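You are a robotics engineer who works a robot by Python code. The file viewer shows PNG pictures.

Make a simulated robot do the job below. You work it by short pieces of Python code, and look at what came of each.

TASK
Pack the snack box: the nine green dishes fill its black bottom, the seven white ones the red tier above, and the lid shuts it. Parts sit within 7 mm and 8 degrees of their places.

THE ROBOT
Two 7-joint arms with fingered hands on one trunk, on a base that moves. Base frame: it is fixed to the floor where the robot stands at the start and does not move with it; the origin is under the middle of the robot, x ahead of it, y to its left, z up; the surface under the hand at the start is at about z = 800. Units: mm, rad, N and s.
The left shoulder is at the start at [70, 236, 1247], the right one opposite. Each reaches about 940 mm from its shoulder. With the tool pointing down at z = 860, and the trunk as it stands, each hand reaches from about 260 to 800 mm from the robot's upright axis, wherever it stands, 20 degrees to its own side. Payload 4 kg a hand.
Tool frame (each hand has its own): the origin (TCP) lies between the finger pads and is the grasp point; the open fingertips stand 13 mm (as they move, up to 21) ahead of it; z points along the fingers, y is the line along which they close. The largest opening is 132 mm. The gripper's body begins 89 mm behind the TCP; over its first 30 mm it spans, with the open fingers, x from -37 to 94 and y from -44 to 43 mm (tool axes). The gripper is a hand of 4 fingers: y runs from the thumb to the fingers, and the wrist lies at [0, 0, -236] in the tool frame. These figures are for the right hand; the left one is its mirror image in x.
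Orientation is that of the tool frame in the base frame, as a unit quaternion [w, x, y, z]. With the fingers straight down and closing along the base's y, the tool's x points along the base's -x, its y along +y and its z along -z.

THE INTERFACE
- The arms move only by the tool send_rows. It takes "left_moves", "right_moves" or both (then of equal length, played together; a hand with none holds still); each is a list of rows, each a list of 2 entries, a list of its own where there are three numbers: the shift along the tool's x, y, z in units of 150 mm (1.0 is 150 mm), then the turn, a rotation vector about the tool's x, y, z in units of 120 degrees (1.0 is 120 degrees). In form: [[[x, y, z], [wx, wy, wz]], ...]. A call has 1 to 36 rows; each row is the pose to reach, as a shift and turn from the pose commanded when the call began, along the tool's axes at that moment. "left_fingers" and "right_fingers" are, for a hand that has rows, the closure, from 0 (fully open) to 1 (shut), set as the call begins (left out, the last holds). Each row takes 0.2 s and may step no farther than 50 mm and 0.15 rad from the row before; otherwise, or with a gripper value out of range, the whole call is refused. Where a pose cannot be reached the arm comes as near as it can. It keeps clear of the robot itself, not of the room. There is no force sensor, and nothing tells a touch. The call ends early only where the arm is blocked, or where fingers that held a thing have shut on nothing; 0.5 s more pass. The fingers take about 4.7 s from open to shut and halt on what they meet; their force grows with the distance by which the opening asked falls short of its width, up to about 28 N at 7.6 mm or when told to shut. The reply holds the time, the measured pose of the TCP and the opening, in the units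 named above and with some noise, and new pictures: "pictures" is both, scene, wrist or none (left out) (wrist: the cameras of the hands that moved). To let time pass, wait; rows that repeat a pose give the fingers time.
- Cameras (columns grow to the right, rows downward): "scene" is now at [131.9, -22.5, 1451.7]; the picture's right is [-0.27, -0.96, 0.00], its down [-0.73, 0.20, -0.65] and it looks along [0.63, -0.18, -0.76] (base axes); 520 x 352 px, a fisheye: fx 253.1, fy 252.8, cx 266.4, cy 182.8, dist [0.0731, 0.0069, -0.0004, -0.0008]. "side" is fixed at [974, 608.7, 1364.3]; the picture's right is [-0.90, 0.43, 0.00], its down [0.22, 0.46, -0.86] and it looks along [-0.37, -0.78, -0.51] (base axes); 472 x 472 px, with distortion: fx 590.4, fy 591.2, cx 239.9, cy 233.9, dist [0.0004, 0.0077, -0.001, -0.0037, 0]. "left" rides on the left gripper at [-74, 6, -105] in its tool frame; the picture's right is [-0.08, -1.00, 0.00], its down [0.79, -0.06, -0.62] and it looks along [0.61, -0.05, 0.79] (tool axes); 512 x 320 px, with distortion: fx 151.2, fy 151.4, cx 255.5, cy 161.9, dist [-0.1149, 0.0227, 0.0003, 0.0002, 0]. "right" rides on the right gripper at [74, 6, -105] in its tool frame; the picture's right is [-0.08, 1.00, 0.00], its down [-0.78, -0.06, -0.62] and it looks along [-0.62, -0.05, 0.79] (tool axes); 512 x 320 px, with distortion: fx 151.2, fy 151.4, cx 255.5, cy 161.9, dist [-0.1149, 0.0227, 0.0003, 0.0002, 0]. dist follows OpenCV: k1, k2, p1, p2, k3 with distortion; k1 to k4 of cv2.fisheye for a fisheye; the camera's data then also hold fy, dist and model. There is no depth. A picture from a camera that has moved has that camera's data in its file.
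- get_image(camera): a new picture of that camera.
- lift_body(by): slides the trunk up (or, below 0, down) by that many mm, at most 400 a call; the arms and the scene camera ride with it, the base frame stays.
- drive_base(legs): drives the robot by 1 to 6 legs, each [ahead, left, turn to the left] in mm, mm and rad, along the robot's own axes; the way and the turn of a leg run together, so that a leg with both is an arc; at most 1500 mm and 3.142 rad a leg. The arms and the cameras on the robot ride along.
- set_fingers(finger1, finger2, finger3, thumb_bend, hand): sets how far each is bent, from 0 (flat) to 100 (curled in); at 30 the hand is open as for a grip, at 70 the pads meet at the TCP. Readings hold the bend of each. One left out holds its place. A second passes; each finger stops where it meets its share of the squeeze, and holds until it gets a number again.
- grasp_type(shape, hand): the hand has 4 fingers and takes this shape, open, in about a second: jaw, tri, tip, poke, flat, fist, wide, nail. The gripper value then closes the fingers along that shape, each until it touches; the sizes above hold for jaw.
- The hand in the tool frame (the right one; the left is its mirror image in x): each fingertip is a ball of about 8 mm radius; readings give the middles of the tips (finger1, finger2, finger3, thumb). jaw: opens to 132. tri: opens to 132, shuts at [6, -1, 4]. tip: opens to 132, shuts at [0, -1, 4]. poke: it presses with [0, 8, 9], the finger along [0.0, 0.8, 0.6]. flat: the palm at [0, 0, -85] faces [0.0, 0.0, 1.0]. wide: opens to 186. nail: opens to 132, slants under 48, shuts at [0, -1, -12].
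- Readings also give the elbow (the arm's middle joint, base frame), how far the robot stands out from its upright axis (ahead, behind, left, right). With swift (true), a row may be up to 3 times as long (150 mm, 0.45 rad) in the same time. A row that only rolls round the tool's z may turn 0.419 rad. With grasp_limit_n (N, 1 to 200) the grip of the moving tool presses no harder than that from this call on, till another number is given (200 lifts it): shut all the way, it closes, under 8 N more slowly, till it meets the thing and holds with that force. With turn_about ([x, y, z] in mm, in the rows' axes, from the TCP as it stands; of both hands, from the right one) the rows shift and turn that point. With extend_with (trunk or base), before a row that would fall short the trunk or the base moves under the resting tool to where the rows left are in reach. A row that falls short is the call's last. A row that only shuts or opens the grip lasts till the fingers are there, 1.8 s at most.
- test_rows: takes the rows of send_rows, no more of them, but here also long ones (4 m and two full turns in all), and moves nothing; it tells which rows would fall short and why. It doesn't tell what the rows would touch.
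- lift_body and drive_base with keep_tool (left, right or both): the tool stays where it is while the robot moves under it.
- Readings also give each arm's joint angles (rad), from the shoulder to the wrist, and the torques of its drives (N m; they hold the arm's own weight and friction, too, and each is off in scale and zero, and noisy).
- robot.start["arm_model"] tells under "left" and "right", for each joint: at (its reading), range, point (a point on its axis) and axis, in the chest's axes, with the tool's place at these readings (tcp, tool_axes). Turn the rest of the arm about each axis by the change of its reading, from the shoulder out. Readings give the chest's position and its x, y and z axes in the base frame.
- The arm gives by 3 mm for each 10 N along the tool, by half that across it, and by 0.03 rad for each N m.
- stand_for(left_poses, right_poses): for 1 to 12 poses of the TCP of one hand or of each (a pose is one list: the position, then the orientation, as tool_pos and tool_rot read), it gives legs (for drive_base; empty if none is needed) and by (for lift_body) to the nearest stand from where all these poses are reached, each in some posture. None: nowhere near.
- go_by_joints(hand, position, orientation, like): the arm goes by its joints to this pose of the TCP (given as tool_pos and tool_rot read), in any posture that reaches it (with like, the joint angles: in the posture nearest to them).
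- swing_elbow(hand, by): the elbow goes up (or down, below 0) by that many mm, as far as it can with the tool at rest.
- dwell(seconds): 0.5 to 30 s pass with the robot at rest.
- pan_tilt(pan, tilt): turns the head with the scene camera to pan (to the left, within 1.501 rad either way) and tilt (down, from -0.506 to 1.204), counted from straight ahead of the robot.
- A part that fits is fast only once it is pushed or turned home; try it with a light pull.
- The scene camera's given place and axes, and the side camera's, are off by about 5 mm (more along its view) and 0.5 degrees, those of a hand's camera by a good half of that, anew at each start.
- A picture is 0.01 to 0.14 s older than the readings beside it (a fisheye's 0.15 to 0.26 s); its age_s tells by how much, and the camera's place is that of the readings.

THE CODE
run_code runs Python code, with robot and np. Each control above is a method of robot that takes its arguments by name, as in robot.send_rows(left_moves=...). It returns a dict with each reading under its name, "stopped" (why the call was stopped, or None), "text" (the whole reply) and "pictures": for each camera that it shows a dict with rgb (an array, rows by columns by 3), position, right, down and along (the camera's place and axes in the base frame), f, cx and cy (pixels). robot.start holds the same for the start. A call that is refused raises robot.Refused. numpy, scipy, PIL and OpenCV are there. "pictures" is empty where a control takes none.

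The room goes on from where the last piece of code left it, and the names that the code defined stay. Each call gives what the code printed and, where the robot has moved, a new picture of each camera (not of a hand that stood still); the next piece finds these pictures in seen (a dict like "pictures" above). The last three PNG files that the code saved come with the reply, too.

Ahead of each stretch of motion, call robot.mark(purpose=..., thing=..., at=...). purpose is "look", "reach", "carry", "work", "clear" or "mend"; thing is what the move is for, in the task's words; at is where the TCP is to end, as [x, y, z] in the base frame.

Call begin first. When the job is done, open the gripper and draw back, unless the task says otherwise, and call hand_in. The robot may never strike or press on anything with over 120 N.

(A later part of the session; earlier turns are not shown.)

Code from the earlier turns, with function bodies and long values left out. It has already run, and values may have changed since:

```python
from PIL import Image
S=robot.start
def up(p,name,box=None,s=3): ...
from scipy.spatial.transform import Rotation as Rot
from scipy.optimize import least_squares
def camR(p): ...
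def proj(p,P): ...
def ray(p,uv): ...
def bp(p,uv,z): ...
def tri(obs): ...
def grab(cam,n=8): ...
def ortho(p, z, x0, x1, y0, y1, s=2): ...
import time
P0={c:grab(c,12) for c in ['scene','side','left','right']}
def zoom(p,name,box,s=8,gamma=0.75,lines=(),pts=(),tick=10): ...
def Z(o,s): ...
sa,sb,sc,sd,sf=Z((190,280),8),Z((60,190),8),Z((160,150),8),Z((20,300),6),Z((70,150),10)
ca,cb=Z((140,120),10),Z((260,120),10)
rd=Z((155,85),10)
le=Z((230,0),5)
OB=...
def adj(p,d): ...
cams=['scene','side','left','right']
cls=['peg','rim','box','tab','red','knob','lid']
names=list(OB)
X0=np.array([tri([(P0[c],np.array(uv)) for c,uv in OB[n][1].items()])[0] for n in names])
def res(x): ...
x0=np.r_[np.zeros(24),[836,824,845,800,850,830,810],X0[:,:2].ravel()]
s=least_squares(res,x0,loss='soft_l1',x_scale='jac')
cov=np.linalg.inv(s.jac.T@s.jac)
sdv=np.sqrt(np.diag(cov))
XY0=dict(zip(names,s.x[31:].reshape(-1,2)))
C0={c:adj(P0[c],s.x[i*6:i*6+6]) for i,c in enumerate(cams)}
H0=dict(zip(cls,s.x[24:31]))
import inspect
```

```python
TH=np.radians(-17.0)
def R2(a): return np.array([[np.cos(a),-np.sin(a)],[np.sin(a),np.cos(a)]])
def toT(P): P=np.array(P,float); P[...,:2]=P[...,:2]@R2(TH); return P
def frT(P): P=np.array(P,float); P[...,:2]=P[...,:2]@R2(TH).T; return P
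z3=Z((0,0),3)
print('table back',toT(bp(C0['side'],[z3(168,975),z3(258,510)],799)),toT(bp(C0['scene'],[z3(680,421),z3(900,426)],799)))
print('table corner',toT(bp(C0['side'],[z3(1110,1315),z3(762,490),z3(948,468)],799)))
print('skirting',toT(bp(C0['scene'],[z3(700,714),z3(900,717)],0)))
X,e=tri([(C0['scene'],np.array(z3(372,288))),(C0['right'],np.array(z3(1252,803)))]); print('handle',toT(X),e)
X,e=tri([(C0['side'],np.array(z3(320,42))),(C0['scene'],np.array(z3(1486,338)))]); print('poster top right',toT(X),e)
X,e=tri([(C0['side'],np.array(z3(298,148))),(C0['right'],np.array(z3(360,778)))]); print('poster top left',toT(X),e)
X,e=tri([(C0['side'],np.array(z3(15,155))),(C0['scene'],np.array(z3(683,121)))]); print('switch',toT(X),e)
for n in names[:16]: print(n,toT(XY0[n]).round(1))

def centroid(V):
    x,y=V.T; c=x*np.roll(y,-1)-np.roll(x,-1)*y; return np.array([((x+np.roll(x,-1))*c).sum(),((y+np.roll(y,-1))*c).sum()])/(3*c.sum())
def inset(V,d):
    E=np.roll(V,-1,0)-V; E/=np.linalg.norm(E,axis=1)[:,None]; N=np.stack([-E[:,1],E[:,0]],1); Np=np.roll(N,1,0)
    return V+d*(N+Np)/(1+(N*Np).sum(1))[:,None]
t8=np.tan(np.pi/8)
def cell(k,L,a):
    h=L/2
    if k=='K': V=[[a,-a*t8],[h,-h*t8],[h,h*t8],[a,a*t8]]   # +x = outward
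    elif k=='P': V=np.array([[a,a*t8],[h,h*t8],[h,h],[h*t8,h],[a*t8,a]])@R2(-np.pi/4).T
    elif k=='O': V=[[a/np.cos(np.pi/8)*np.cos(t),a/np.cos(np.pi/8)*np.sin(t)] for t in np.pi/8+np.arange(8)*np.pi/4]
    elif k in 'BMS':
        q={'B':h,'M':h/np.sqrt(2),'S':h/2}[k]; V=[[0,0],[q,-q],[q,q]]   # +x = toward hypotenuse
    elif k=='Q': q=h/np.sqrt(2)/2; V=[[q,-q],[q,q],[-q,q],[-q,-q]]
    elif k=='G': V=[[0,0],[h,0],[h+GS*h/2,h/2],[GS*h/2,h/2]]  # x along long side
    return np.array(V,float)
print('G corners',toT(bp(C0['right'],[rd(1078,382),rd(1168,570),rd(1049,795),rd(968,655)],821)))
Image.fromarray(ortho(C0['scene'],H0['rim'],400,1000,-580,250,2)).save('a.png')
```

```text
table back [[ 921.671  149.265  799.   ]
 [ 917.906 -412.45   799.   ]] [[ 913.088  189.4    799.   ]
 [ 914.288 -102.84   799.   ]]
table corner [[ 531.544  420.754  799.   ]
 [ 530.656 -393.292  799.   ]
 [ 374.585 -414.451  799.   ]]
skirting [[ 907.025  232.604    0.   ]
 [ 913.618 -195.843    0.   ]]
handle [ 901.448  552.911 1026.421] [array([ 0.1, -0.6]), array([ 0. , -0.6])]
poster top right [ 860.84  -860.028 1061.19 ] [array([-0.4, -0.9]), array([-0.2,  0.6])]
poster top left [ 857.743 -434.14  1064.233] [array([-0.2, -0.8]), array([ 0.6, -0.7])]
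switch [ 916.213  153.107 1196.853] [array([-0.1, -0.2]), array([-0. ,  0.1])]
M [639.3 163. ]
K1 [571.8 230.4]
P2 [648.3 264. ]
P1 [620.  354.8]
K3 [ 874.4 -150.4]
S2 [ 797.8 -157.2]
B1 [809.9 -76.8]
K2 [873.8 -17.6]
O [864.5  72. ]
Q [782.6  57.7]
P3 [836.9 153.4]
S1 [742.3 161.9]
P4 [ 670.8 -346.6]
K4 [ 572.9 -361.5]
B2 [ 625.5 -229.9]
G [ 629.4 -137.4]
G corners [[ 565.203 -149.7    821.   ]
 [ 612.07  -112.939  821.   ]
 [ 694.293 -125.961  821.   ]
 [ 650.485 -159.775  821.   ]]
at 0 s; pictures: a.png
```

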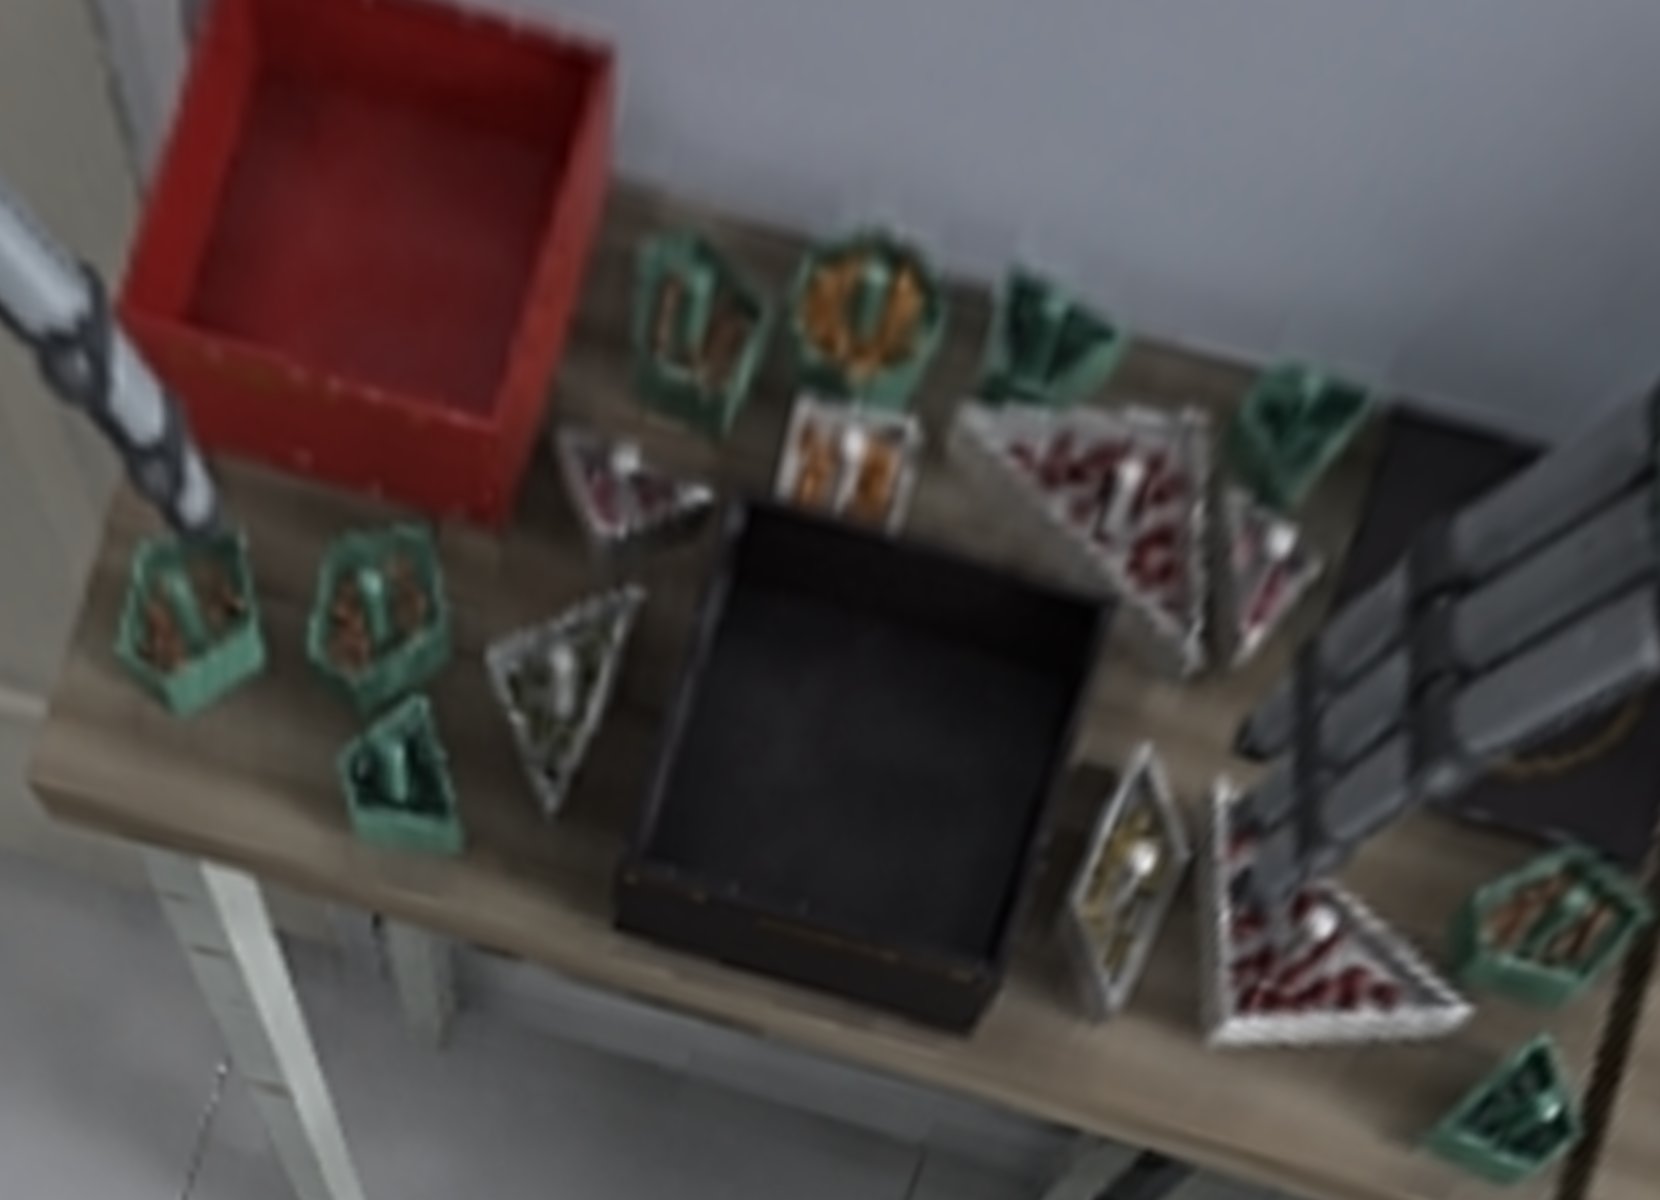

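```python
from scipy.special import erf
from scipy.ndimage import map_coordinates, gaussian_filter
GS=1
SH=dict(L=180.,a=36.,g=1.3,t=2.0,h=22.,hp=35.5)
def shape(k,sh=None,d=None):
    sh=sh or SH
    V=cell(k,sh['L'],sh['a']); c=centroid(inset(V,sh['g']))
    return inset(V,sh['g']+(sh['t']/2 if d is None else d))-c
def pose3(x,y,z,yaw,rx=0,ry=0):
    M=np.eye(4); M[:3,:3]=(Rot.from_rotvec([rx,ry,0])*Rot.from_rotvec([0,0,yaw])).as_matrix(); M[:3,3]=[x,y,z]; return M
def tf(M,P): return np.asarray(P,float)@M[:3,:3].T+M[:3,3]
def z_(V,z): V=np.asarray(V,float); return np.c_[V,np.full(len(V),z)]
def samples(V,step=4,m=3):
    Ps=[];Ts=[];Es=[]
    for i in range(len(V)):
        a,b=V[i],V[(i+1)%len(V)]; l=np.linalg.norm(b-a); n=max(2,int((l-2*m)/step)+1)
        for s in np.linspace(m/l,1-m/l,n): Es.append((i,s))
    return np.array(Es)
def at(V,E):
    i=E[:,0].astype(int); a,b=V[i],V[(i+1)%len(V)]; T=(b-a)/np.linalg.norm(b-a,axis=1)[:,None]
    return a+(b-a)*E[:,1:2],T
def samp(im,uv):
    sh=uv.shape[:-1]; u=np.nan_to_num(uv.reshape(-1,2),nan=-50)
    return np.stack([map_coordinates(im[...,c].astype(np.float32),[u[:,1],u[:,0]],order=1,mode='nearest') for c in range(3)],-1).reshape(sh+(3,))
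def ridge_score(p,k,M):
    V=shape(k); P,T=at(V,samples(V,3)); N=np.stack([T[:,1],-T[:,0]],1)
    u=proj(p,tf(M,z_(P,SH['h']))); t=proj(p,tf(M,z_(P+T,SH['h'])))-u; t/=np.linalg.norm(t,axis=1)[:,None]; n=np.stack([t[:,1],-t[:,0]],1)
    w=np.abs(((proj(p,tf(M,z_(P+N*SH['t'],SH['h'])))-u)*n).sum(1)); o=(w/2+1.3)[:,None]*n
    g=samp(p['rgb'],np.stack([u,u+o,u-o]))[...,1]
    return np.nanmean(np.clip(2*g[0]-g[1]-g[2],-60,60))
DN=names[:16]; D={}
for n in DN:
    k=n[0]; best=[]
    for yaw in np.radians(np.arange(0,{'O':45,'Q':90,'G':180}.get(k,360),3)):
        M=pose3(*XY0[n],799,yaw); best.append((ridge_score(C0['side'],k,M)+ridge_score(C0['scene'],k,M),yaw))
    D[n]=np.array([*XY0[n],max(best)[1]]); print(n,np.degrees(D[n][2]-TH).round(),round(max(best)[0]))
def dish_lines(p,k,M,col=(255,255,0),full=False):
    V=shape(k,d=0); V=np.r_[V,V[:1]]; V=np.concatenate([np.linspace(V[i],V[i+1],8) for i in range(len(V)-1)])
    c=6*np.c_[np.cos(np.linspace(0,2*np.pi,24)),np.sin(np.linspace(0,2*np.pi,24))]
    L=[(proj(p,tf(M,z_(V,SH['h']))),col),(proj(p,tf(M,z_(c,SH['hp']))),col)]
    if full: L.append((proj(p,tf(M,z_(V,0))),(0,255,255)))
    return L
zoom(C0['side'],'a.png',(60,140,340,430),5,lines=sum([dish_lines(C0['side'],n[0],pose3(*D[n][:2],799,D[n][2])) for n in DN],[]));
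```

```text
M 266.0 102
K1 56.0 60
P2 341.0 74
P1 341.0 65
K3 248.0 56
S2 113.0 99
B1 152.0 101
K2 233.0 34
O 29.0 27
Q 98.0 86
P3 218.0 63
S1 353.0 80
P4 290.0 93
K4 59.0 63
B2 335.0 107
G 173.0 68
at 0 s; pictures: a.png
```

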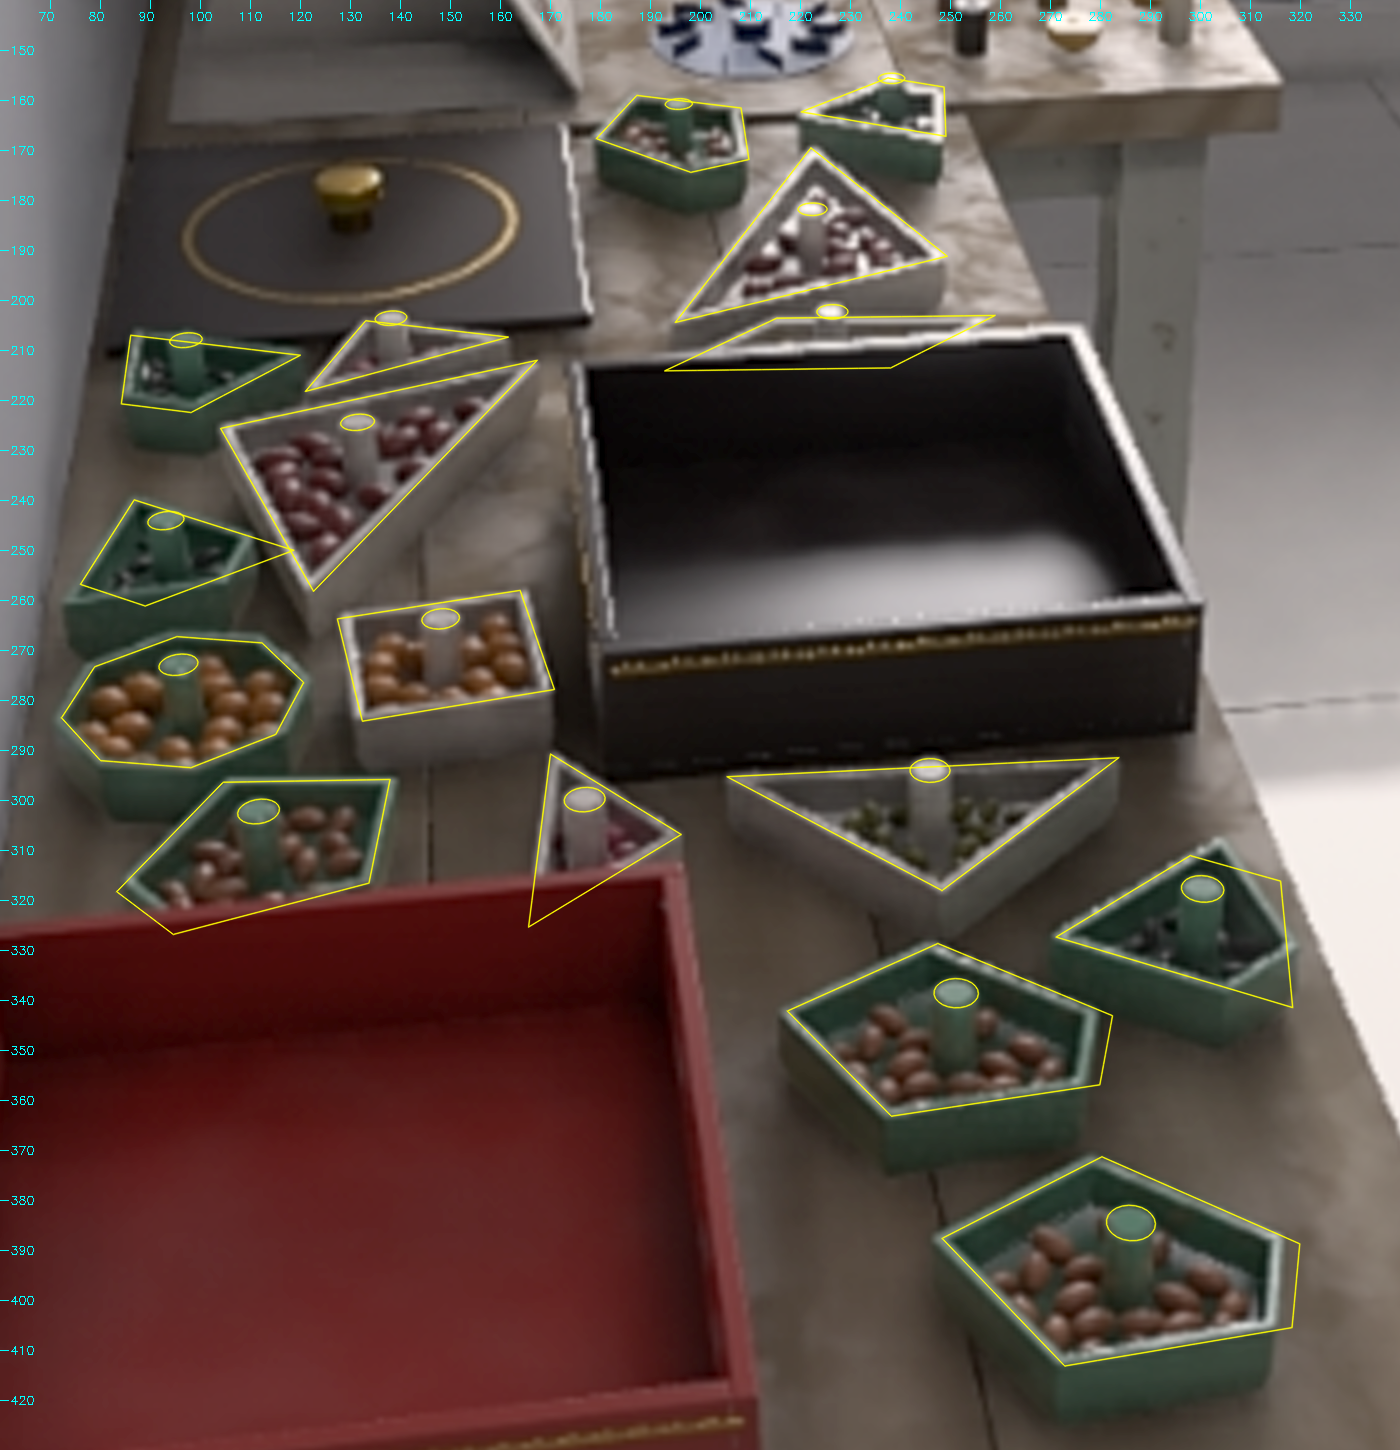

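```python
def desc(V,c):
    V=V[:,:2]; E=np.roll(V,-1,0)-V; l=np.linalg.norm(E,axis=1); a=np.degrees(np.arctan2(E[:,1],E[:,0]))
    print(' rel',(V-c).round(1).tolist()); print(' len',l.round(1),'dir',(a+17).round(1),'turn',((np.roll(a,-1)-a+180)%360-180).round(1),'dist',np.abs(((V-c)*np.c_[-E[:,1],E[:,0]]).sum(1)/l).round(1))
for n,c,uv in [('P1','side',[sa(463,862),sa(707,737),sa(1005,861),sa(995,995),sa(655,1055)]),
 ('P2','side',[sa(216,500),sa(447,393),sa(707,497),sa(692,610),sa(383,662)]),
 ('K1','side',[sa(652,379),sa(912,226),sa(1028,390),sa(920,460)]),
 ('K1','left',[le(513,167),le(502,365),le(385,332),le(383,247)]),
 ('K4','right',[rd(372,208),rd(238,405),rd(108,228),rd(158,143)]),
 ('K2','side',[sb(107,565),sb(218,402),sb(398,458),sb(360,530)]),
 ('O','side',[sb(95,753),sb(142,667),sb(275,615),sb(413,620),sb(490,683),sb(452,768),sb(313,825),sb(165,820)])]:
    print(n); desc(bp(C0[c],uv,821),XY0[n])
```

```text
P1
 rel [[38.5, -27.5], [-9.0, -35.1], [-37.8, 9.1], [-21.8, 32.1], [30.1, 20.2]]
 len [48.2 52.8 28.1 53.3 48.4] dir [-153.9  140.    72.1    4.1  -63. ] turn [-66.1 -68.  -68.  -67.1 -90.9] dist [33.3 26.7 36.2 26.4 33.2]
P2
 rel [[38.7, -27.0], [-9.5, -35.4], [-37.6, 8.8], [-21.7, 32.6], [30.0, 21.6]]
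 len [48.9 52.4 28.6 52.9 49.3] dir [-153.1  139.4   73.2    4.9  -62.9] turn [-67.4 -66.2 -68.3 -67.8 -90.2] dist [33.3 27.  36.2 27.4 33.4]
K1
 rel [[38.9, -13.3], [-25.5, -31.3], [-19.7, 18.3], [7.3, 26.2]]
 len [66.9 49.9 28.1 50.6] dir [-147.4  100.3   33.3  -34.3] turn [-112.3  -67.   -67.7 -113. ] dist [23.3 21.7 23.1 22.1]
K1
 rel [[38.5, -14.1], [-25.7, -31.0], [-20.2, 19.0], [7.8, 26.6]]
 len [66.4 50.3 29.  50.9] dir [-148.2  100.7   32.2  -36. ] turn [-111.1  -68.5  -68.2 -112.2] dist [23.4 22.2 23.6 22.3]
K4
 rel [[-4.3, 41.8], [40.9, -9.3], [-7.5, -25.3], [-25.4, -4.9]]
 len [68.2 51.  27.1 51.2] dir [ -31.5 -144.7  148.2   82.7] turn [-113.2  -67.1  -65.5 -114.2] dist [24.5 21.7 22.3 21.1]
K2
 rel [[38.5, 16.0], [2.4, -39.9], [-27.1, 0.4], [-12.4, 25.4]]
 len [66.5 49.9 29.  51.7] dir [-105.9  143.3   76.4    6.6] turn [-110.8  -66.9  -69.8 -112.5] dist [23.7 21.6 23.5 22.7]
O
 rel [[37.8, -5.3], [22.9, -31.4], [-5.7, -38.6], [-30.7, -24.6], [-38.6, 4.5], [-23.9, 29.9], [5.2, 36.8], [30.4, 22.9]]
 len [30.  29.6 28.6 30.1 29.4 29.9 28.7 29.2] dir [-102.6 -148.8  167.7  122.2   76.9   30.4  -11.9  -58.3] turn [-46.2 -43.5 -45.5 -45.4 -46.5 -42.2 -46.4 -44.3] dist [35.4 36.  36.5 36.1 35.6 34.6 34.8 35.2]
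at 0 s; pictures: none, as the robot has not moved
```

```python
SH.update(a=38.,g=1.5)
D['K1'][2]=np.radians(302)+TH; D['K2'][2]=np.radians(344)+TH; D['O'][2]=np.radians(32)+TH
LOG=[S]
def show(r,keys=None):
    for k,v in r.items():
        if k in('text','pictures','arm_model'): continue
        if keys is None or any(a in k for a in keys): print(k,v)
robot.mark(purpose='reach',thing='green dishes',at=frT([778,237,1042]).round().tolist())
r=robot.drive_base(legs=[[255,32,-0.2927]]); LOG.append(r); show(r)
P1={c:grab(c,4) for c in ['scene','side','left','right']}; RD1=r
for c in P1: print(c,P1[c]['position'])
```

```text
stopped None
clock 2.6
left_tool_pos [816.2, -2.0, 1041.7]
left_tool_rot [-0.001, 0.147, 0.989, 0.002]
left_grip_width 131.8
left_shape jaw
left_bend [30.0, 30.0, 30.0, 30.0]
left_fingertips [[-23.4, 73.8, 5.2], [0.5, 74.3, 5.2], [22.7, 73.3, 5.2], [0.0, -76.7, 3.2]]
left_joint angles [2.014, 0.559, -1.862, 1.74, -1.461, 0.36, -1.995]
left_joint torques [13.23, 2.46, 8.44, -1.7, 0.18, -0.34, 0.19]
left_elbow [710.8, 267.1, 1370.1]
right_tool_pos [563.4, -435.5, 1065.8]
right_tool_rot [-0.002, 0.148, 0.989, 0.001]
right_grip_width 131.9
right_shape jaw
right_bend [30.0, 30.0, 30.0, 30.0]
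right_fingertips [[23.3, 73.7, 5.3], [-0.5, 73.6, 6.0], [-22.8, 74.3, 5.5], [0.0, -75.6, 4.1]]
right_joint angles [-0.372, 2.309, 0.471, 2.215, -1.11, 0.518, 1.084]
right_joint torques [12.49, 8.77, 7.28, -3.03, -0.13, 0.02, -0.02]
right_elbow [291.1, -520.5, 1462.1]
trunk travel left (down, up) [-726.0, 214.0]
robot x, y, heading [257.8, -5.7, -0.291]
stands out [636.0, 288.0, 469.0, 567.0]
chest position [261.6, -8.0, 1246.8]
chest axes [[0.9565, -0.2918, -0.0042], [0.2918, 0.9565, 0.0006], [0.0039, -0.0018, 1.0]]
head pan, tilt [-0.274, 0.855]
scene [ 376.8  -66.5 1451.6]
side [ 974.   608.7 1364.3]
left [ 890.9  -18.5 1146.7]
right [ 494.2 -409.1 1171.8]
at 3 s; pictures: scene, right, left, side
```

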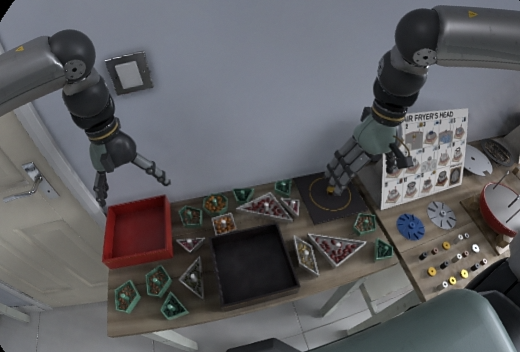

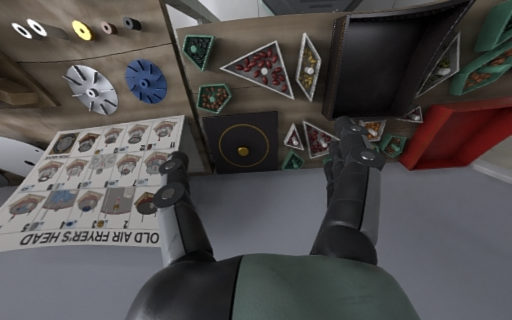

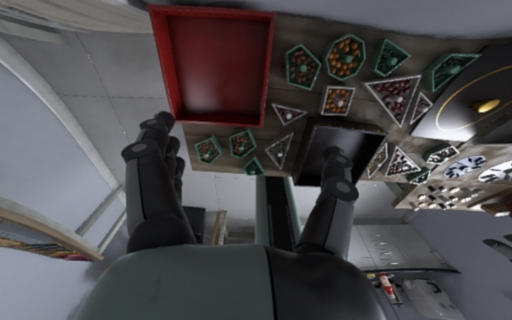

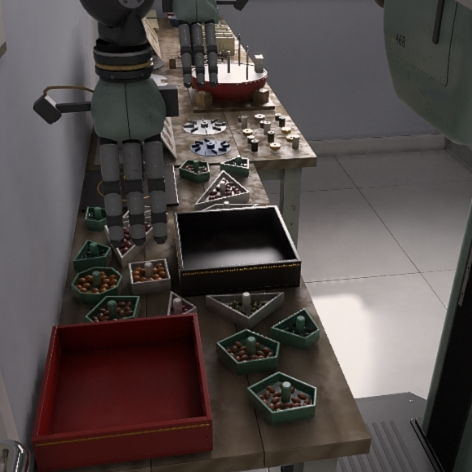

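```python
robot.mark(purpose='reach',thing='green dish',at=[*XY0['P1'].round().tolist(),834])
r=robot.grasp_type(shape='tip',hand='left'); LOG.append(r); show(r,['left','stop'])
P2={c:grab(c,3) for c in ['scene','side','left']}
zoom(P2['side'],'a.png',(20,30,220,270),5)
zoom(P2['scene'],'b.png',(60,90,200,240),7)
zoom(P2['left'],'c.png',(0,0,512,320),3,tick=20);
def q2R(q): return Rot.from_quat([q[1],q[2],q[3],q[0]]).as_matrix()
def tool(r,h):
    M=np.eye(4); M[:3,:3]=q2R(r[h+'_tool_rot']); M[:3,3]=r[h+'_tool_pos']; return M
def camM(p):
    M=np.eye(4); M[:3,:3]=camR(p).T; M[:3,3]=p['position']; return M
inv=np.linalg.inv
for h in ['left','right']:
    for rr,PP in [(S,P0),(RD1,P1),(r,P2)]:
        if h in PP: 
            X=inv(tool(rr,h))@camM(PP[h]); print(h,X[:3,3],Rot.from_matrix(X[:3,:3]).as_rotvec().round(4).tolist(),PP[h]['position'])
```

```text
stopped None
left_tool_pos [816.4, -1.7, 1042.0]
left_tool_rot [0.0, 0.148, 0.989, 0.002]
left_grip_width 131.9
left_shape tip
left_bend [3.0, 30.0, 3.0, 25.0]
left_fingertips [[-23.0, 100.4, -10.0], [0.5, 74.3, 5.2], [23.5, 100.3, -10.2], [0.2, -75.7, 2.6]]
left_joint angles [2.014, 0.559, -1.862, 1.742, -1.461, 0.358, -1.995]
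left_joint torques [13.92, 2.39, 7.86, -1.88, 0.26, -0.18, 0.09]
left_elbow [710.8, 267.1, 1370.1]
trunk travel left (down, up) [-726.0, 214.0]
left [ -76.7    6.7 -106.1] [-0.5052, 0.5469, -1.5814] [ 609.4  173.7 1148.3]
left [ -76.       6.324 -105.173] [-0.5034, 0.5491, -1.5786] [ 890.9  -18.5 1146.7]
left [ -74.564    7.051 -104.717] [-0.5038, 0.5499, -1.581] [ 889.7  -17.2 1146.7]
right [  73.101    5.235 -105.565] [-0.5078, -0.5452, 1.5851] [ 346.  -315.4 1171.5]
right [  74.347    5.133 -105.678] [-0.5058, -0.5451, 1.5805] [ 494.2 -409.1 1171.8]
at 3 s; pictures: scene, side, a.png, b.png, c.png
```

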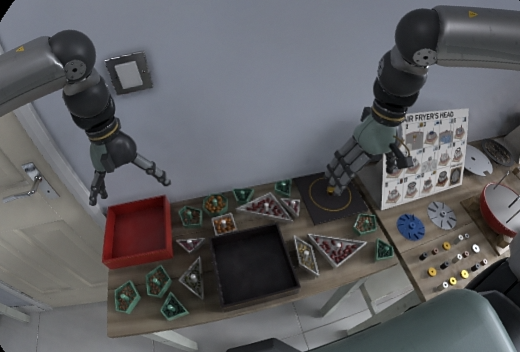

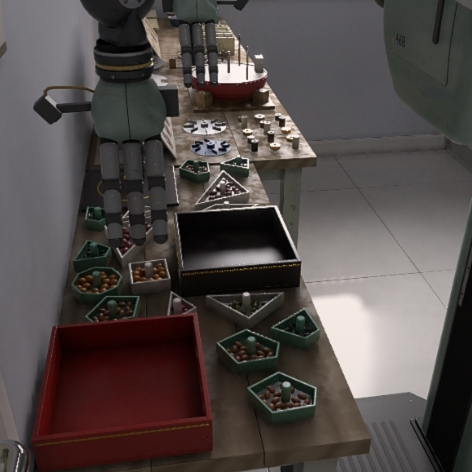

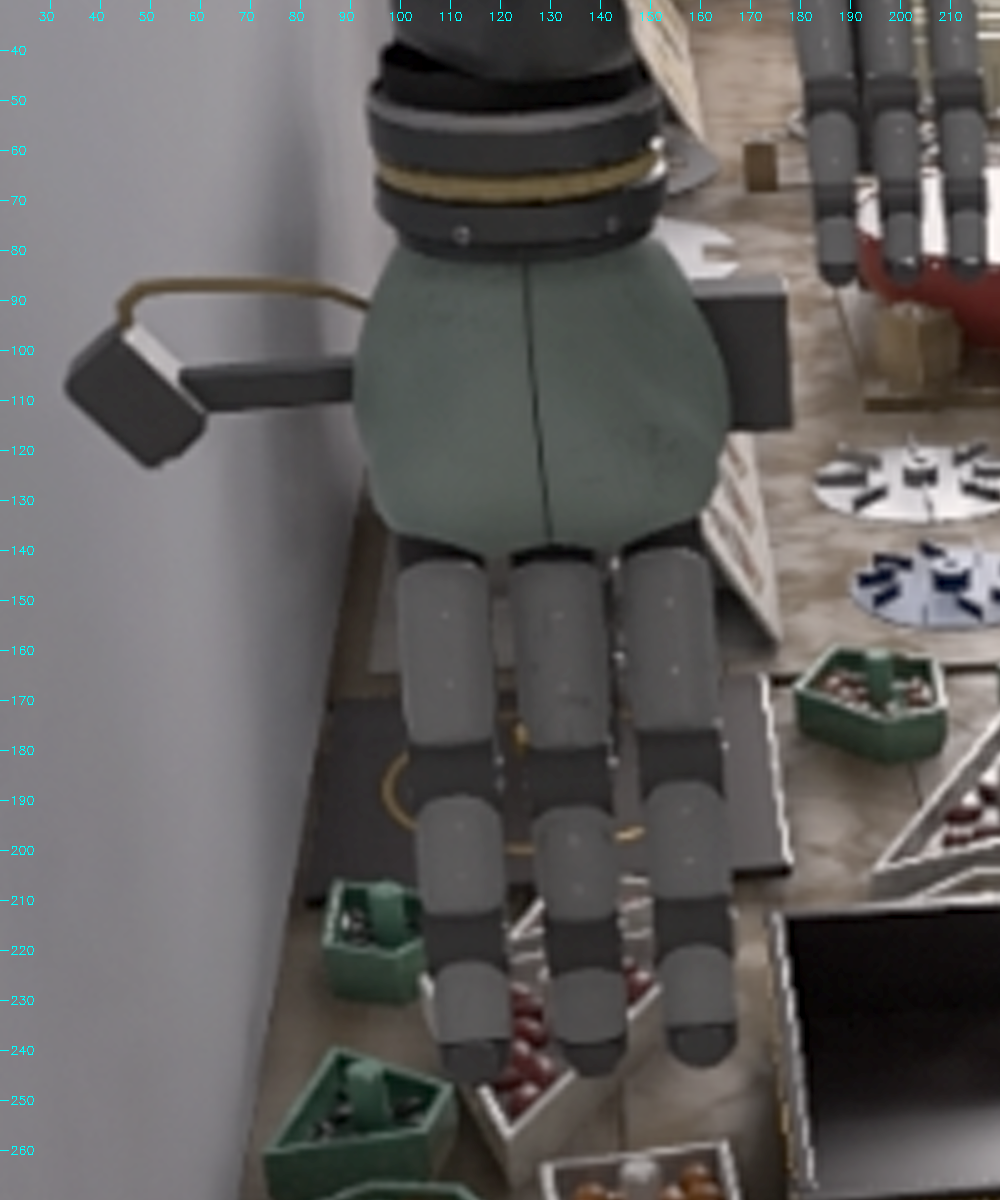

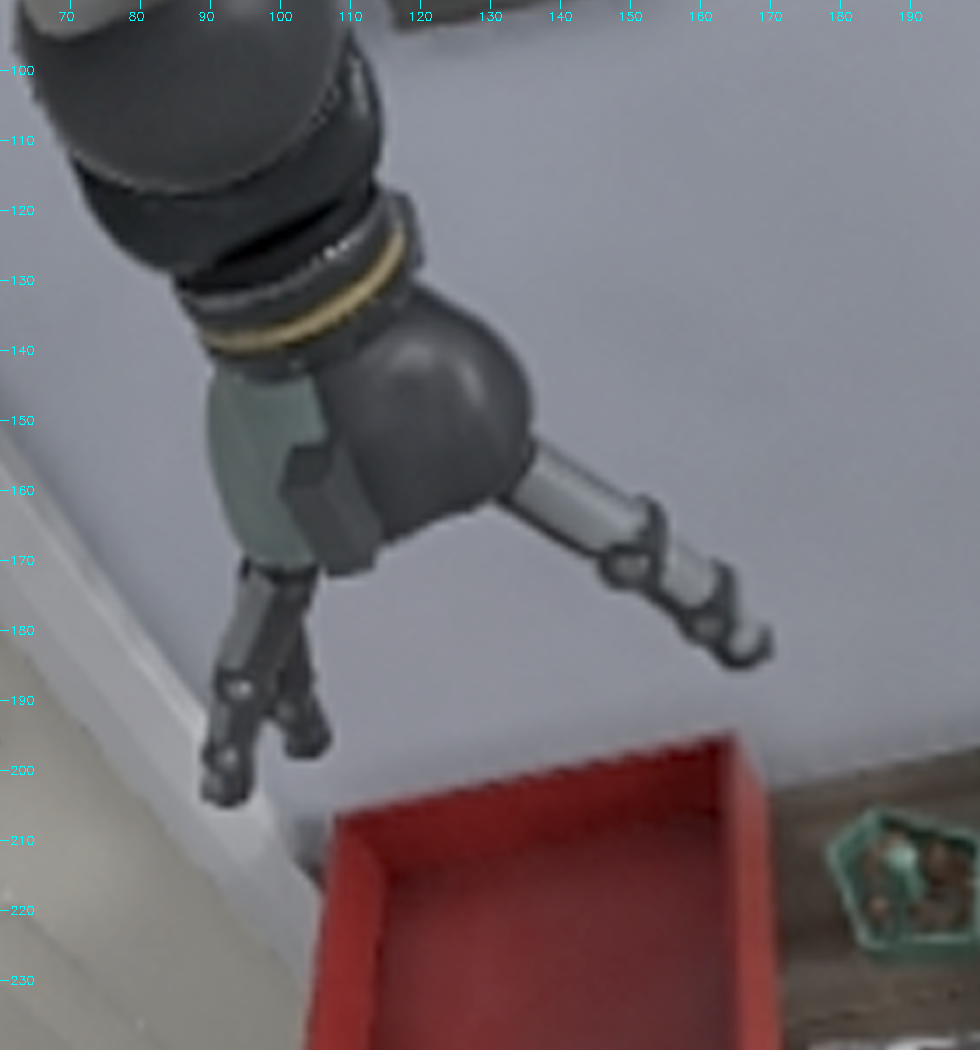

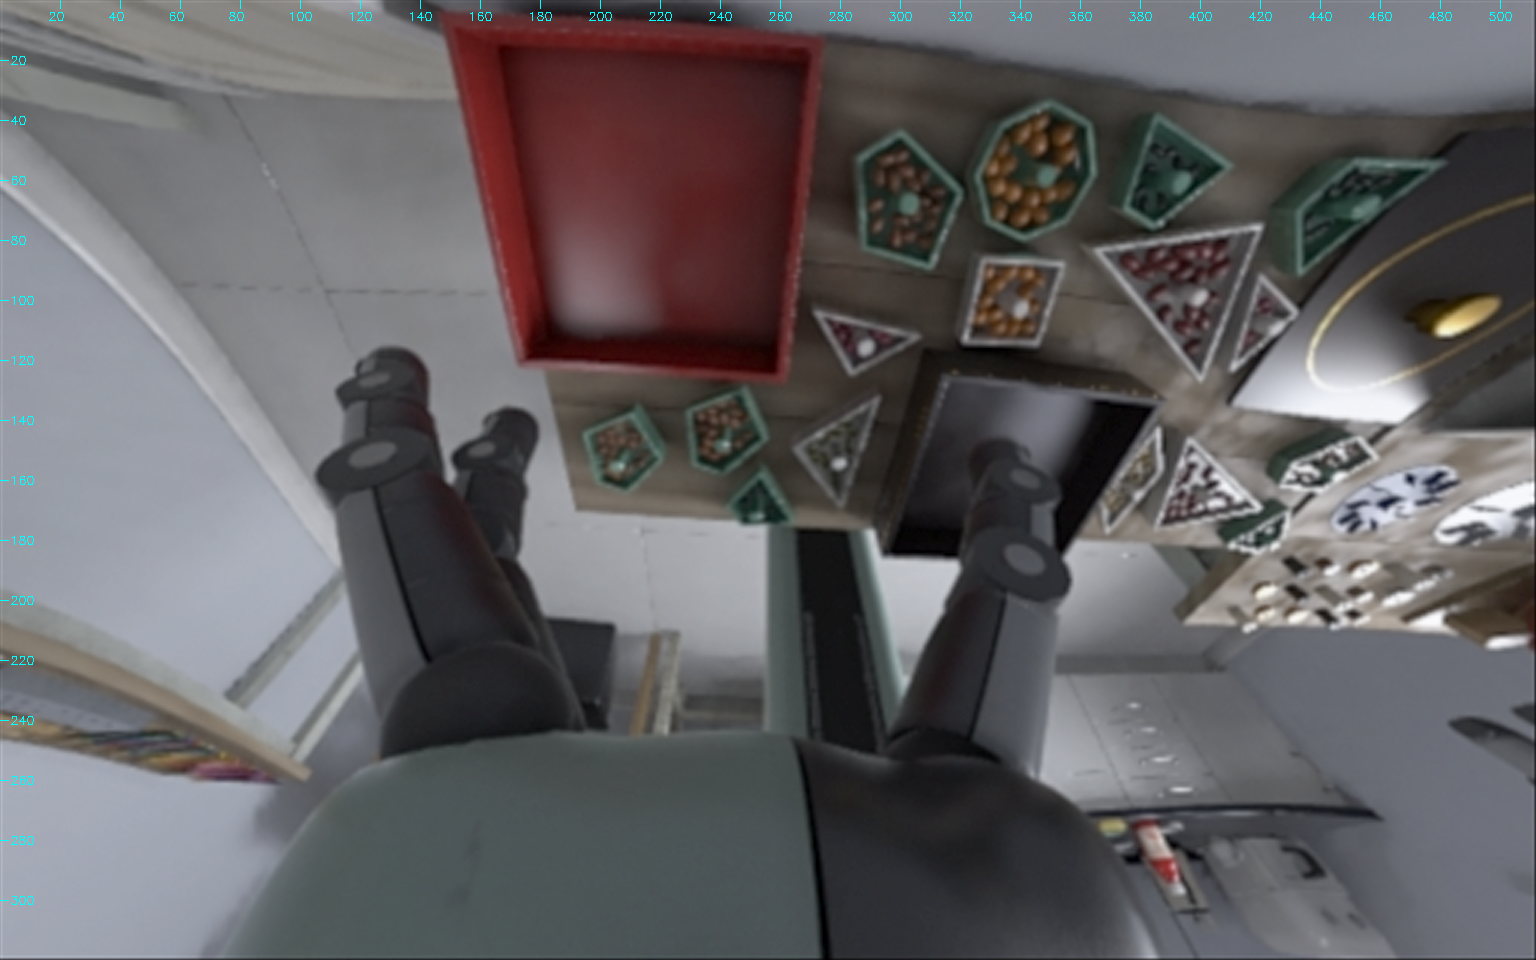

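```python
from scipy.sparse import lil_matrix
def dM(d):
    M=np.eye(4); M[:3,:3]=Rot.from_rotvec(d[3:]).as_matrix(); M[:3,3]=d[:3]; return M
def nomX(h):
    s=1 if h=='right' else -1
    M=np.eye(4); M[:3,:3]=Rot.from_rotvec([-0.5052,-0.5472*s,1.5813*s]).as_matrix(); M[:3,3]=[74*s,6,-105]; return M
def withM(p,M):
    q=dict(p); q['position']=M[:3,3].copy(); q['right'],q['down'],q['along']=M[:3,:3].T; return q
# parameters
G={'Xleft':np.zeros(6),'Xright':np.zeros(6),'side':np.zeros(6),'zt':np.array([799.]),'sh':np.array([180,38,1.5,22,35.5]),
   'bx':np.array([96,5,48.5,3.]),'black':np.array([612.6,-177.6,TH]),'red':np.array([870.3,62.2,TH])}
PR={'Xleft':(np.zeros(6),np.r_[[3]*3,[.006]*3]),'Xright':(np.zeros(6),np.r_[[3]*3,[.006]*3]),'side':(np.zeros(6),np.r_[4,4,7,[.008]*3]),
    'zt':(np.array([800.]),np.array([3.])),'sh':(G['sh'].copy(),np.array([2,1,1,.3,1])),'bx':(G['bx'].copy(),np.array([1,.3,1.5,1]))}
for n in DN: G[n]=D[n].copy()
# state of the world: name -> (param key, level)
W={n:(n,'tab') for n in DN}; W['black']=('black','tab'); W['red']=('red','foot')
FL=5.0; G['fl']=np.array([5.,5.]); PR['fl']=(np.array([5.,5.]),np.array([1.5,1.5]))
def level(l,g):
    return g['zt'][0]+{'tab':0,'foot':g['bx'][3],'blk':g['fl'][0],'top':g['bx'][2],'red':g['bx'][2]+g['fl'][1]}[l]
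def objM(st,g=None):
    g=g or G; v=g[st[0]]
    if st[1]=='free': return pose3(*v)
    return pose3(v[0],v[1],level(st[1],g),v[2])
def shd(g): s=g['sh']; return dict(L=s[0],a=s[1],g=s[2],t=2.0,h=s[3],hp=s[4])
VW=[]
def add_view(c,p,r,skip=()):
    i=len(VW); v=dict(i=i,c=c,p=p,r=r,W={k:a for k,a in W.items() if k not in skip},ms=[])
    if c!='side':
        G['v%d'%i]=np.zeros(6); PR['v%d'%i]=(np.zeros(6),np.r_[[6]*3,[.01]*3] if c=='scene' else np.r_[[.35]*3,[.0018]*3])
    VW.append(v); return v
def vkeys(v): return ['side'] if v['c']=='side' else ['v%d'%v['i']] if v['c']=='scene' else ['v%d'%v['i'],'X'+v['c']]
def vtool(v,g=None): return tool(v['r'],v['c'])@dM((g or G)['v%d'%v['i']])
def vcam(v,g=None):
    g=g or G; c=v['c']
    if c in('side','scene'): return withM(v['p'],camM(v['p'])@dM(g[vkeys(v)[0]]))
    return withM(v['p'],vtool(v,g)@nomX(c)@dM(g['X'+c]))
def finger_caps(r,h):
    # capsules in the tool frame from the fingertip readings (constant-curvature chain)
    C=[]
    for j,t in enumerate(r[h+'_fingertips']):
        C+=chain(np.array(t,float),j==3)
    return C
FG=dict(b=(26,-84),l=(54,33,18),tb=(-27,-86),tl=(54,33,18),k=1.0)
def chain(t,thumb):
    b=np.array(FG['tb' if thumb else 'b'],float); l=np.array(FG['tl' if thumb else 'l'],float); sg=-1 if thumb else 1
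    d=t[1:]-b; qs=np.linspace(0,1.2,121); A=np.stack([0*qs,qs,qs*(1+FG['k'])],1)
    E=(l*np.exp(-1j*sg*A)).sum(1); q=np.argmin(np.abs(np.abs(E)-np.hypot(*d)))
    pts=np.cumsum(l*np.exp(-1j*sg*A[q]))*(complex(d[1],d[0])/E[q]); P=[np.r_[t[0],b]]+[np.array([t[0],b[0]+z.imag,b[1]+z.real]) for z in pts]
    return [(P[0],P[1],10.5),(P[1],P[2],9.5),(P[2],P[3],8.3)]
def body_caps(h):
    s=1 if h=='right' else -1; A=np.array
    return [(A([0,0,-122.]),A([0,0,-310.]),46),(A([40*s,3,-118.]),A([80*s,6,-113.]),16),(A([-38*s,0,-118.]),A([-38*s,0,-135.]),15)]
def robot_caps(r,own=None):
    C=[]
    for h in ['left','right']:
        M=tool(r,h); C+=[(tf(M,a),tf(M,b),q) for a,b,q in finger_caps(r,h)+([] if h==own else body_caps(h))]
        if h!=own: C.append((tf(M,[0,0,-310]),np.array(r[h+'_elbow']),60))
    return C
def visible(v,p,P,own):
    o=p['position']; d=o-P; Ld=np.linalg.norm(d,axis=1); d=d/Ld[:,None]; ok=np.ones(len(P),bool); px=Ld/p['f']
    for a,b,q in v.setdefault('caps',robot_caps(v['r'],v['c'])):
        for c in np.linspace(a,b,max(2,int(np.linalg.norm(b-a)/q*2)+1)):
            t=np.clip(((c-P)*d).sum(1),0,Ld); ok&=np.linalg.norm(P+d*t[:,None]-c,axis=1)>q+1.5+2*np.linalg.norm(c-o)/p['f']
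    ts=np.arange(3,130,1.5); Q=P[:,None]+d[:,None]*ts[None,:,None]
    for n,st in v['W'].items():
        Ql=tf(inv(objM(st)),Q)
        if n in('black','red'):
            m=np.abs(Ql[...,:2]).max(-1); b=G['bx']; mg=(-.7 if n==own else 1.0*px[:,None])
            ok&=~((m<b[0]+mg)&((m>b[0]-b[1]-mg)|(Ql[...,2]<3))&(Ql[...,2]<b[2]+mg)&(Ql[...,2]>0)).any(1)
        else:
            ok&=~((np.hypot(Ql[...,0],Ql[...,1])<7+1.5*px[:,None])&(Ql[...,2]<SH['hp']+px[:,None])&(Ql[...,2]>0)).any(1)
            if n!=own:
                V=shape(n[0],d=-1); E=np.roll(V,-1,0)-V; N=np.c_[-E[:,1],E[:,0]]
                ok&=~(((Ql[...,:2]@N.T)>(V*N).sum(1)).all(-1)&(Ql[...,2]<SH['h'])&(Ql[...,2]>0)).any(1)
    u=proj(p,P); H,Wd=p['rgb'].shape[:2]
    ok&=(u[:,0]>5)&(u[:,0]<Wd-6)&(u[:,1]>5)&(u[:,1]<(238 if v['c'] in('left','right') else H-6))
    return ok
SQ=np.array([[1,-1],[1,1],[-1,1],[-1,-1.]])
def outline(n,kind,g):
    if n in('black','red'):
        b=g['bx']
        return {'out':(SQ*b[0],b[2]),'in':(SQ*(b[0]-b[1]),b[2]),'bot':(SQ*b[0],0)}[kind]
    s=shd(g); return shape(n[0],s),s['h']
def lin(p):
    if 'lin' not in p: p['lin']=(p['rgb']/255.)**1.3*255
    return p['lin']
def measure(v,srch=2.0,only=None):
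    p=vcam(v); im=lin(v['p']); v['ms']=[m for m in v['ms'] if m['kind']=='peg' or (only is not None and m['n'] not in only)]
    for n,st in v['W'].items():
        if only is not None and n not in only: continue
        M=objM(st)
        for kind in (['out','in','bot'] if n in('black','red') else ['rim']):
            V,z=outline(n,kind,G); dist=np.linalg.norm(M[:3,3]-p['position'])
            E=samples(V,max(4,2.5*dist/p['f'])*(1 if kind=='rim' else 2),max(5,3*dist/p['f'])*(1.5 if n[0] in 'BMSGbr' else 1)); P,T=at(V,E); N=np.c_[T[:,1],-T[:,0]]
            Pw=tf(M,z_(P,z)); ok=visible(v,p,Pw,n)
            facing=((p['position']-Pw)*(z_(N,0)@M[:3,:3].T)).sum(1)/np.linalg.norm(p['position']-Pw,axis=1)
            if kind=='bot': ok&=facing>0.15
            if not ok.any(): continue
            E,P,T,N,Pw=E[ok],P[ok],T[ok],N[ok],Pw[ok]
            u=proj(p,Pw); t=proj(p,tf(M,z_(P+T,z)))-u; t/=np.linalg.norm(t,axis=1)[:,None]; nn=np.c_[t[:,1],-t[:,0]]
            sc_=((proj(p,tf(M,z_(P+N,z)))-u)*nn).sum(1); nn*=np.sign(sc_)[:,None]; sc_=np.abs(sc_)
            offs=np.arange(-srch,srch+.01,.1); k=np.linspace(-1,1,15); sg=0.75*np.sqrt(2)
            if kind=='rim':
                w=2*sc_; xs=k[None]*(w/2+1.9)[:,None]; a=.5+.5*erf((xs+w[:,None]/2)/sg); b=.5+.5*erf((xs-w[:,None]/2)/sg); B=np.stack([1-a,a-b,b],-1)
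                Pi=np.linalg.pinv(B); f=Pi[:,1]-.5*(Pi[:,0]+Pi[:,2])
            else:
                xs=k[None]*np.full((len(u),1),1.8); a=.5+.5*erf(xs/sg); B=np.stack([1-a,a],-1); Pi=np.linalg.pinv(B); f=xs*np.exp(-xs**2/1.2); f/=np.abs(f).sum(1)[:,None]/2
            Rr=srch+np.abs(xs).max()+.2; gx=np.arange(-Rr,Rr+.2,.2)
            prof=np.mean([samp(im,u[:,None]+nn[:,None]*gx[None,:,None]+t[:,None]*j) for j in(-1.4,-.7,0,.7,1.4)],0)
            ix=(offs[None,:,None]+xs[:,None,:]+Rr)/.2; i0=np.clip(ix.astype(int),0,len(gx)-2); fr=(ix-i0)[...,None]; ar=np.arange(len(u))[:,None,None]
            Y=prof[ar,i0]*(1-fr)+prof[ar,i0+1]*fr
            co=np.einsum('nbk,nokc->nobc',Pi,Y); resp=np.einsum('nk,nokc->noc',f,Y)
            if kind=='rim':
                Yg=Y[...,1]; cg=co[...,1]; rs=((Yg-np.einsum('nkb,nob->nok',B,cg))**2).mean(-1)**.5
                con=cg[...,1]-np.maximum(cg[...,0],cg[...,2]); rg=resp[...,1]; j0=rg.argmax(1)
                cost=rs/np.maximum(rg,1)+10*(np.abs(offs[None]-offs[j0][:,None])>.8)+10*(con<0); j=cost.argmin(1); ar=np.arange(len(u))
                good=(rg[ar,j]>14)&(con[ar,j]>5)&(j0>1)&(j0<len(offs)-2)&(cost[ar,j]<.12)
                cc=co[ar,j,1]
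                if n[0] in 'KPO': good&=cc[:,1]>cc[:,0]-3
                wt=np.clip(con[ar,j]/25,.3,1)
            else:
                rg=np.linalg.norm(resp,axis=-1)/1.7; j=rg.argmax(1); ar=np.arange(len(u))
                good=(rg[ar,j]>7)&(j>1)&(j<len(offs)-2)&((sc_*5>2.6)|(kind=='bot')); wt=np.clip(rg[ar,j]/25,.3,1)
            if good.any(): v['ms'].append(dict(n=n,st=st,kind=kind,E=E[good],u=(u+nn*offs[j][:,None])[good],nn=nn[good],w=wt[good],sc=sc_[good]))
def mres(v,m,g,p=None):
    p=p or vcam(v,g); M=objM(m['st'],g)
    if m['kind']=='peg': return (proj(p,tf(M,[0,0,g['sh'][4]]))-m['u'])/.4
    V,z=outline(m['n'],m['kind'],g); P,_=at(V,m['E'])
    return np.nan_to_num(((proj(p,tf(M,z_(P,z)))-m['u'])*m['nn']).sum(1)*m['w']/.35)
def solve(views,free=None,it=3,verb=True):
    keys=[]
    def mk(v,m): return [k for k in vkeys(v)+[m['st'][0],'zt']+(['bx'] if m['n'] in('black','red') else ['sh']+(['fl','bx'] if m['st'][1] in('blk','red') else [])) if free is None or k in free]
    for v in views:
        for m in v['ms']: keys+=[k for k in mk(v,m) if k not in keys]
    o=np.cumsum([0]+[len(G[k]) for k in keys]); I={k:np.arange(o[i],o[i+1]) for i,k in enumerate(keys)}
    for _ in range(it):
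        A=np.eye(o[-1])*1e-4; b=np.zeros(o[-1]); allr=[]
        for k in keys:
            if k in PR: A[I[k],I[k]]+=1/PR[k][1]**2; b[I[k]]+=(G[k]-PR[k][0])/PR[k][1]**2
            elif len(G[k])==3: A[I[k],I[k]]+=[.01,.01,30]
        for v in views:
            p=vcam(v); vk=vkeys(v); pc={}
            for m in v['ms']:
                ks=mk(v,m)
                if not ks: continue
                r0=mres(v,m,G,p); J=[]
                for k in ks:
                    for j in range(len(G[k])):
                        g=dict(G); g[k]=G[k].copy(); g[k][j]+=1e-5
                        if k in vk and (k,j) not in pc: pc[k,j]=vcam(v,g)
                        J.append((mres(v,m,g,pc.get((k,j),p))-r0)/1e-5)
                J=np.array(J).T; w=1/(1+(r0/1.2)**2)*min(1,12/len(r0)); ii=np.concatenate([I[k] for k in ks])
                A[np.ix_(ii,ii)]+=J.T@(J*w[:,None]); b[ii]+=J.T@(w*r0); allr+=list(r0)
        dx=-np.linalg.solve(A,b)
        for k in keys: G[k]=G[k]+dx[I[k]]
    SH.update(shd(G)); sd_=np.sqrt(np.diag(inv(A)))
    if verb: print('n',len(allr),'med',np.median(np.abs(allr)).round(2))
    return {k:sd_[I[k]] for k in keys}
def vec6(M): return np.r_[M[:3,3],Rot.from_matrix(M[:3,:3]).as_rotvec()]
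def overlay(v,name,box=None,s=3,extra=(),pts=True,gamma=.75):
    p=vcam(v); L=list(extra)
    for n,st in v['W'].items():
        M=objM(st)
        if n in('black','red'):
            for kind in['out','in']:
                V,z=outline(n,kind,G); L.append((proj(p,tf(M,z_(np.concatenate([np.linspace(V[i],V[(i+1)%4],20) for i in range(4)]),z))),(0,255,255)))
        else: L+=dish_lines(p,n[0],M)
    L=[l for l in L if np.nanmax(np.abs(np.nan_to_num(l[0])))<3000]
    H,Wd=p['rgb'].shape[:2]
    return zoom(p,name,box or (0,0,Wd,H),s,gamma=gamma,lines=L,pts=np.concatenate([m['u'].reshape(-1,2) for m in v['ms']]) if pts and v['ms'] else (),tick=20)
for c in cams:
    v=add_view(c,P0[c],S)
    for n in DN:
        if c in OB[n][1]: v['ms'].append(dict(n=n,st=W[n],kind='peg',u=np.array(OB[n][1][c])))
    if c in('side','scene'): G[vkeys(v)[0]]=vec6(inv(camM(P0[c]))@camM(C0[c]))
    else: G['X'+c]=vec6(inv(tool(S,c)@nomX(c))@camM(C0[c]))
v=add_view('scene',P1['scene'],RD1); G['v4']=G['v0'].copy()
add_view('left',P1['left'],RD1); add_view('right',P1['right'],RD1)
t=time.time()
for sr in(2.5,1.8,1.3):
    for v in VW: measure(v,sr)
    SD=solve(VW,it=2)
print(time.time()-t)
for k in G: print(k,G[k],SD.get(k))
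overlay(VW[5],'a.png',(140,0,500,200),4); overlay(VW[1],'b.png',(20,140,340,472),4);
```

```text
n 2535 med 0.43
n 2580 med 0.28
n 2548 med 0.28
9.377869367599487
Xleft [ 1.925  1.947 -3.403 -0.002 -0.    -0.004] [1.624 1.525 1.584 0.002 0.002 0.002]
Xright [ 0.511 -2.149 -4.119  0.002  0.     0.001] [1.215 1.349 1.391 0.002 0.002 0.002]
side [-1.129  4.107 -1.327  0.001  0.005 -0.002] [2.227 1.67  2.674 0.001 0.002 0.001]
zt [799.124] [1.614]
sh [179.795  37.974   1.403  22.589  35.624] [0.844 0.196 0.135 0.224 0.293]
bx [96.431  5.679 49.384  4.126] [0.223 0.137 0.47  0.423]
black [ 609.691 -177.364   -0.293] [1.203 1.281 0.002]
red [867.515  62.922  -0.293] [1.605 1.653 0.003]
M [656.133 -31.302   4.345] [1.338 1.405 0.005]
K1 [611.714  49.003   4.981] [1.376 1.481 0.008]
P2 [696.359  60.705   5.665] [1.441 1.537 0.008]
P1 [695.426 155.566   5.671] [1.529 1.663 0.008]
K3 [ 787.635 -401.826    4.013] [1.311 1.292 0.01 ]
S2 [ 714.412 -382.89     1.673] [1.25  1.227 0.01 ]
B1 [ 749.689 -310.416    2.338] [1.282 1.271 0.004]
K2 [ 830.952 -274.116    5.719] [1.381 1.353 0.009]
O [ 844.898 -184.347    0.259] [1.428 1.406 0.022]
Q [ 762.282 -174.009    1.364] [1.339 1.345 0.009]
P3 [840.727 -99.335   3.477] [1.468 1.463 0.009]
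S1 [753.969 -62.719   5.857] [1.395 1.442 0.008]
P4 [ 538.017 -529.679    4.778] [1.104 1.181 0.011]
K4 [ 442.276 -510.58     0.721] [1.068 1.151 0.009]
B2 [ 528.575 -402.711    5.53 ] [1.09  1.137 0.003]
G [ 559.687 -315.418    2.708] [1.139 1.152 0.005]
fl [5. 5.] None
v0 [ 3.462  0.622  7.836 -0.002  0.003 -0.01 ] [2.371 1.899 1.785 0.002 0.002 0.001]
v2 [-0.214 -0.008 -0.062 -0.001 -0.001 -0.   ] [0.325 0.316 0.329 0.001 0.002 0.001]
v3 [ 0.158 -0.055 -0.082 -0.001  0.     0.002] [0.324 0.319 0.314 0.001 0.001 0.001]
v4 [ 2.692  2.41   6.058 -0.     0.003 -0.01 ] [1.959 1.958 1.658 0.002 0.002 0.002]
v5 [ 0.204 -0.018  0.009  0.001  0.001  0.   ] [0.325 0.315 0.328 0.001 0.002 0.001]
v6 [-0.101  0.067  0.056  0.001 -0.    -0.001] [0.324 0.318 0.313 0.001 0.001 0.001]
at 3 s; pictures: a.png, b.png
```

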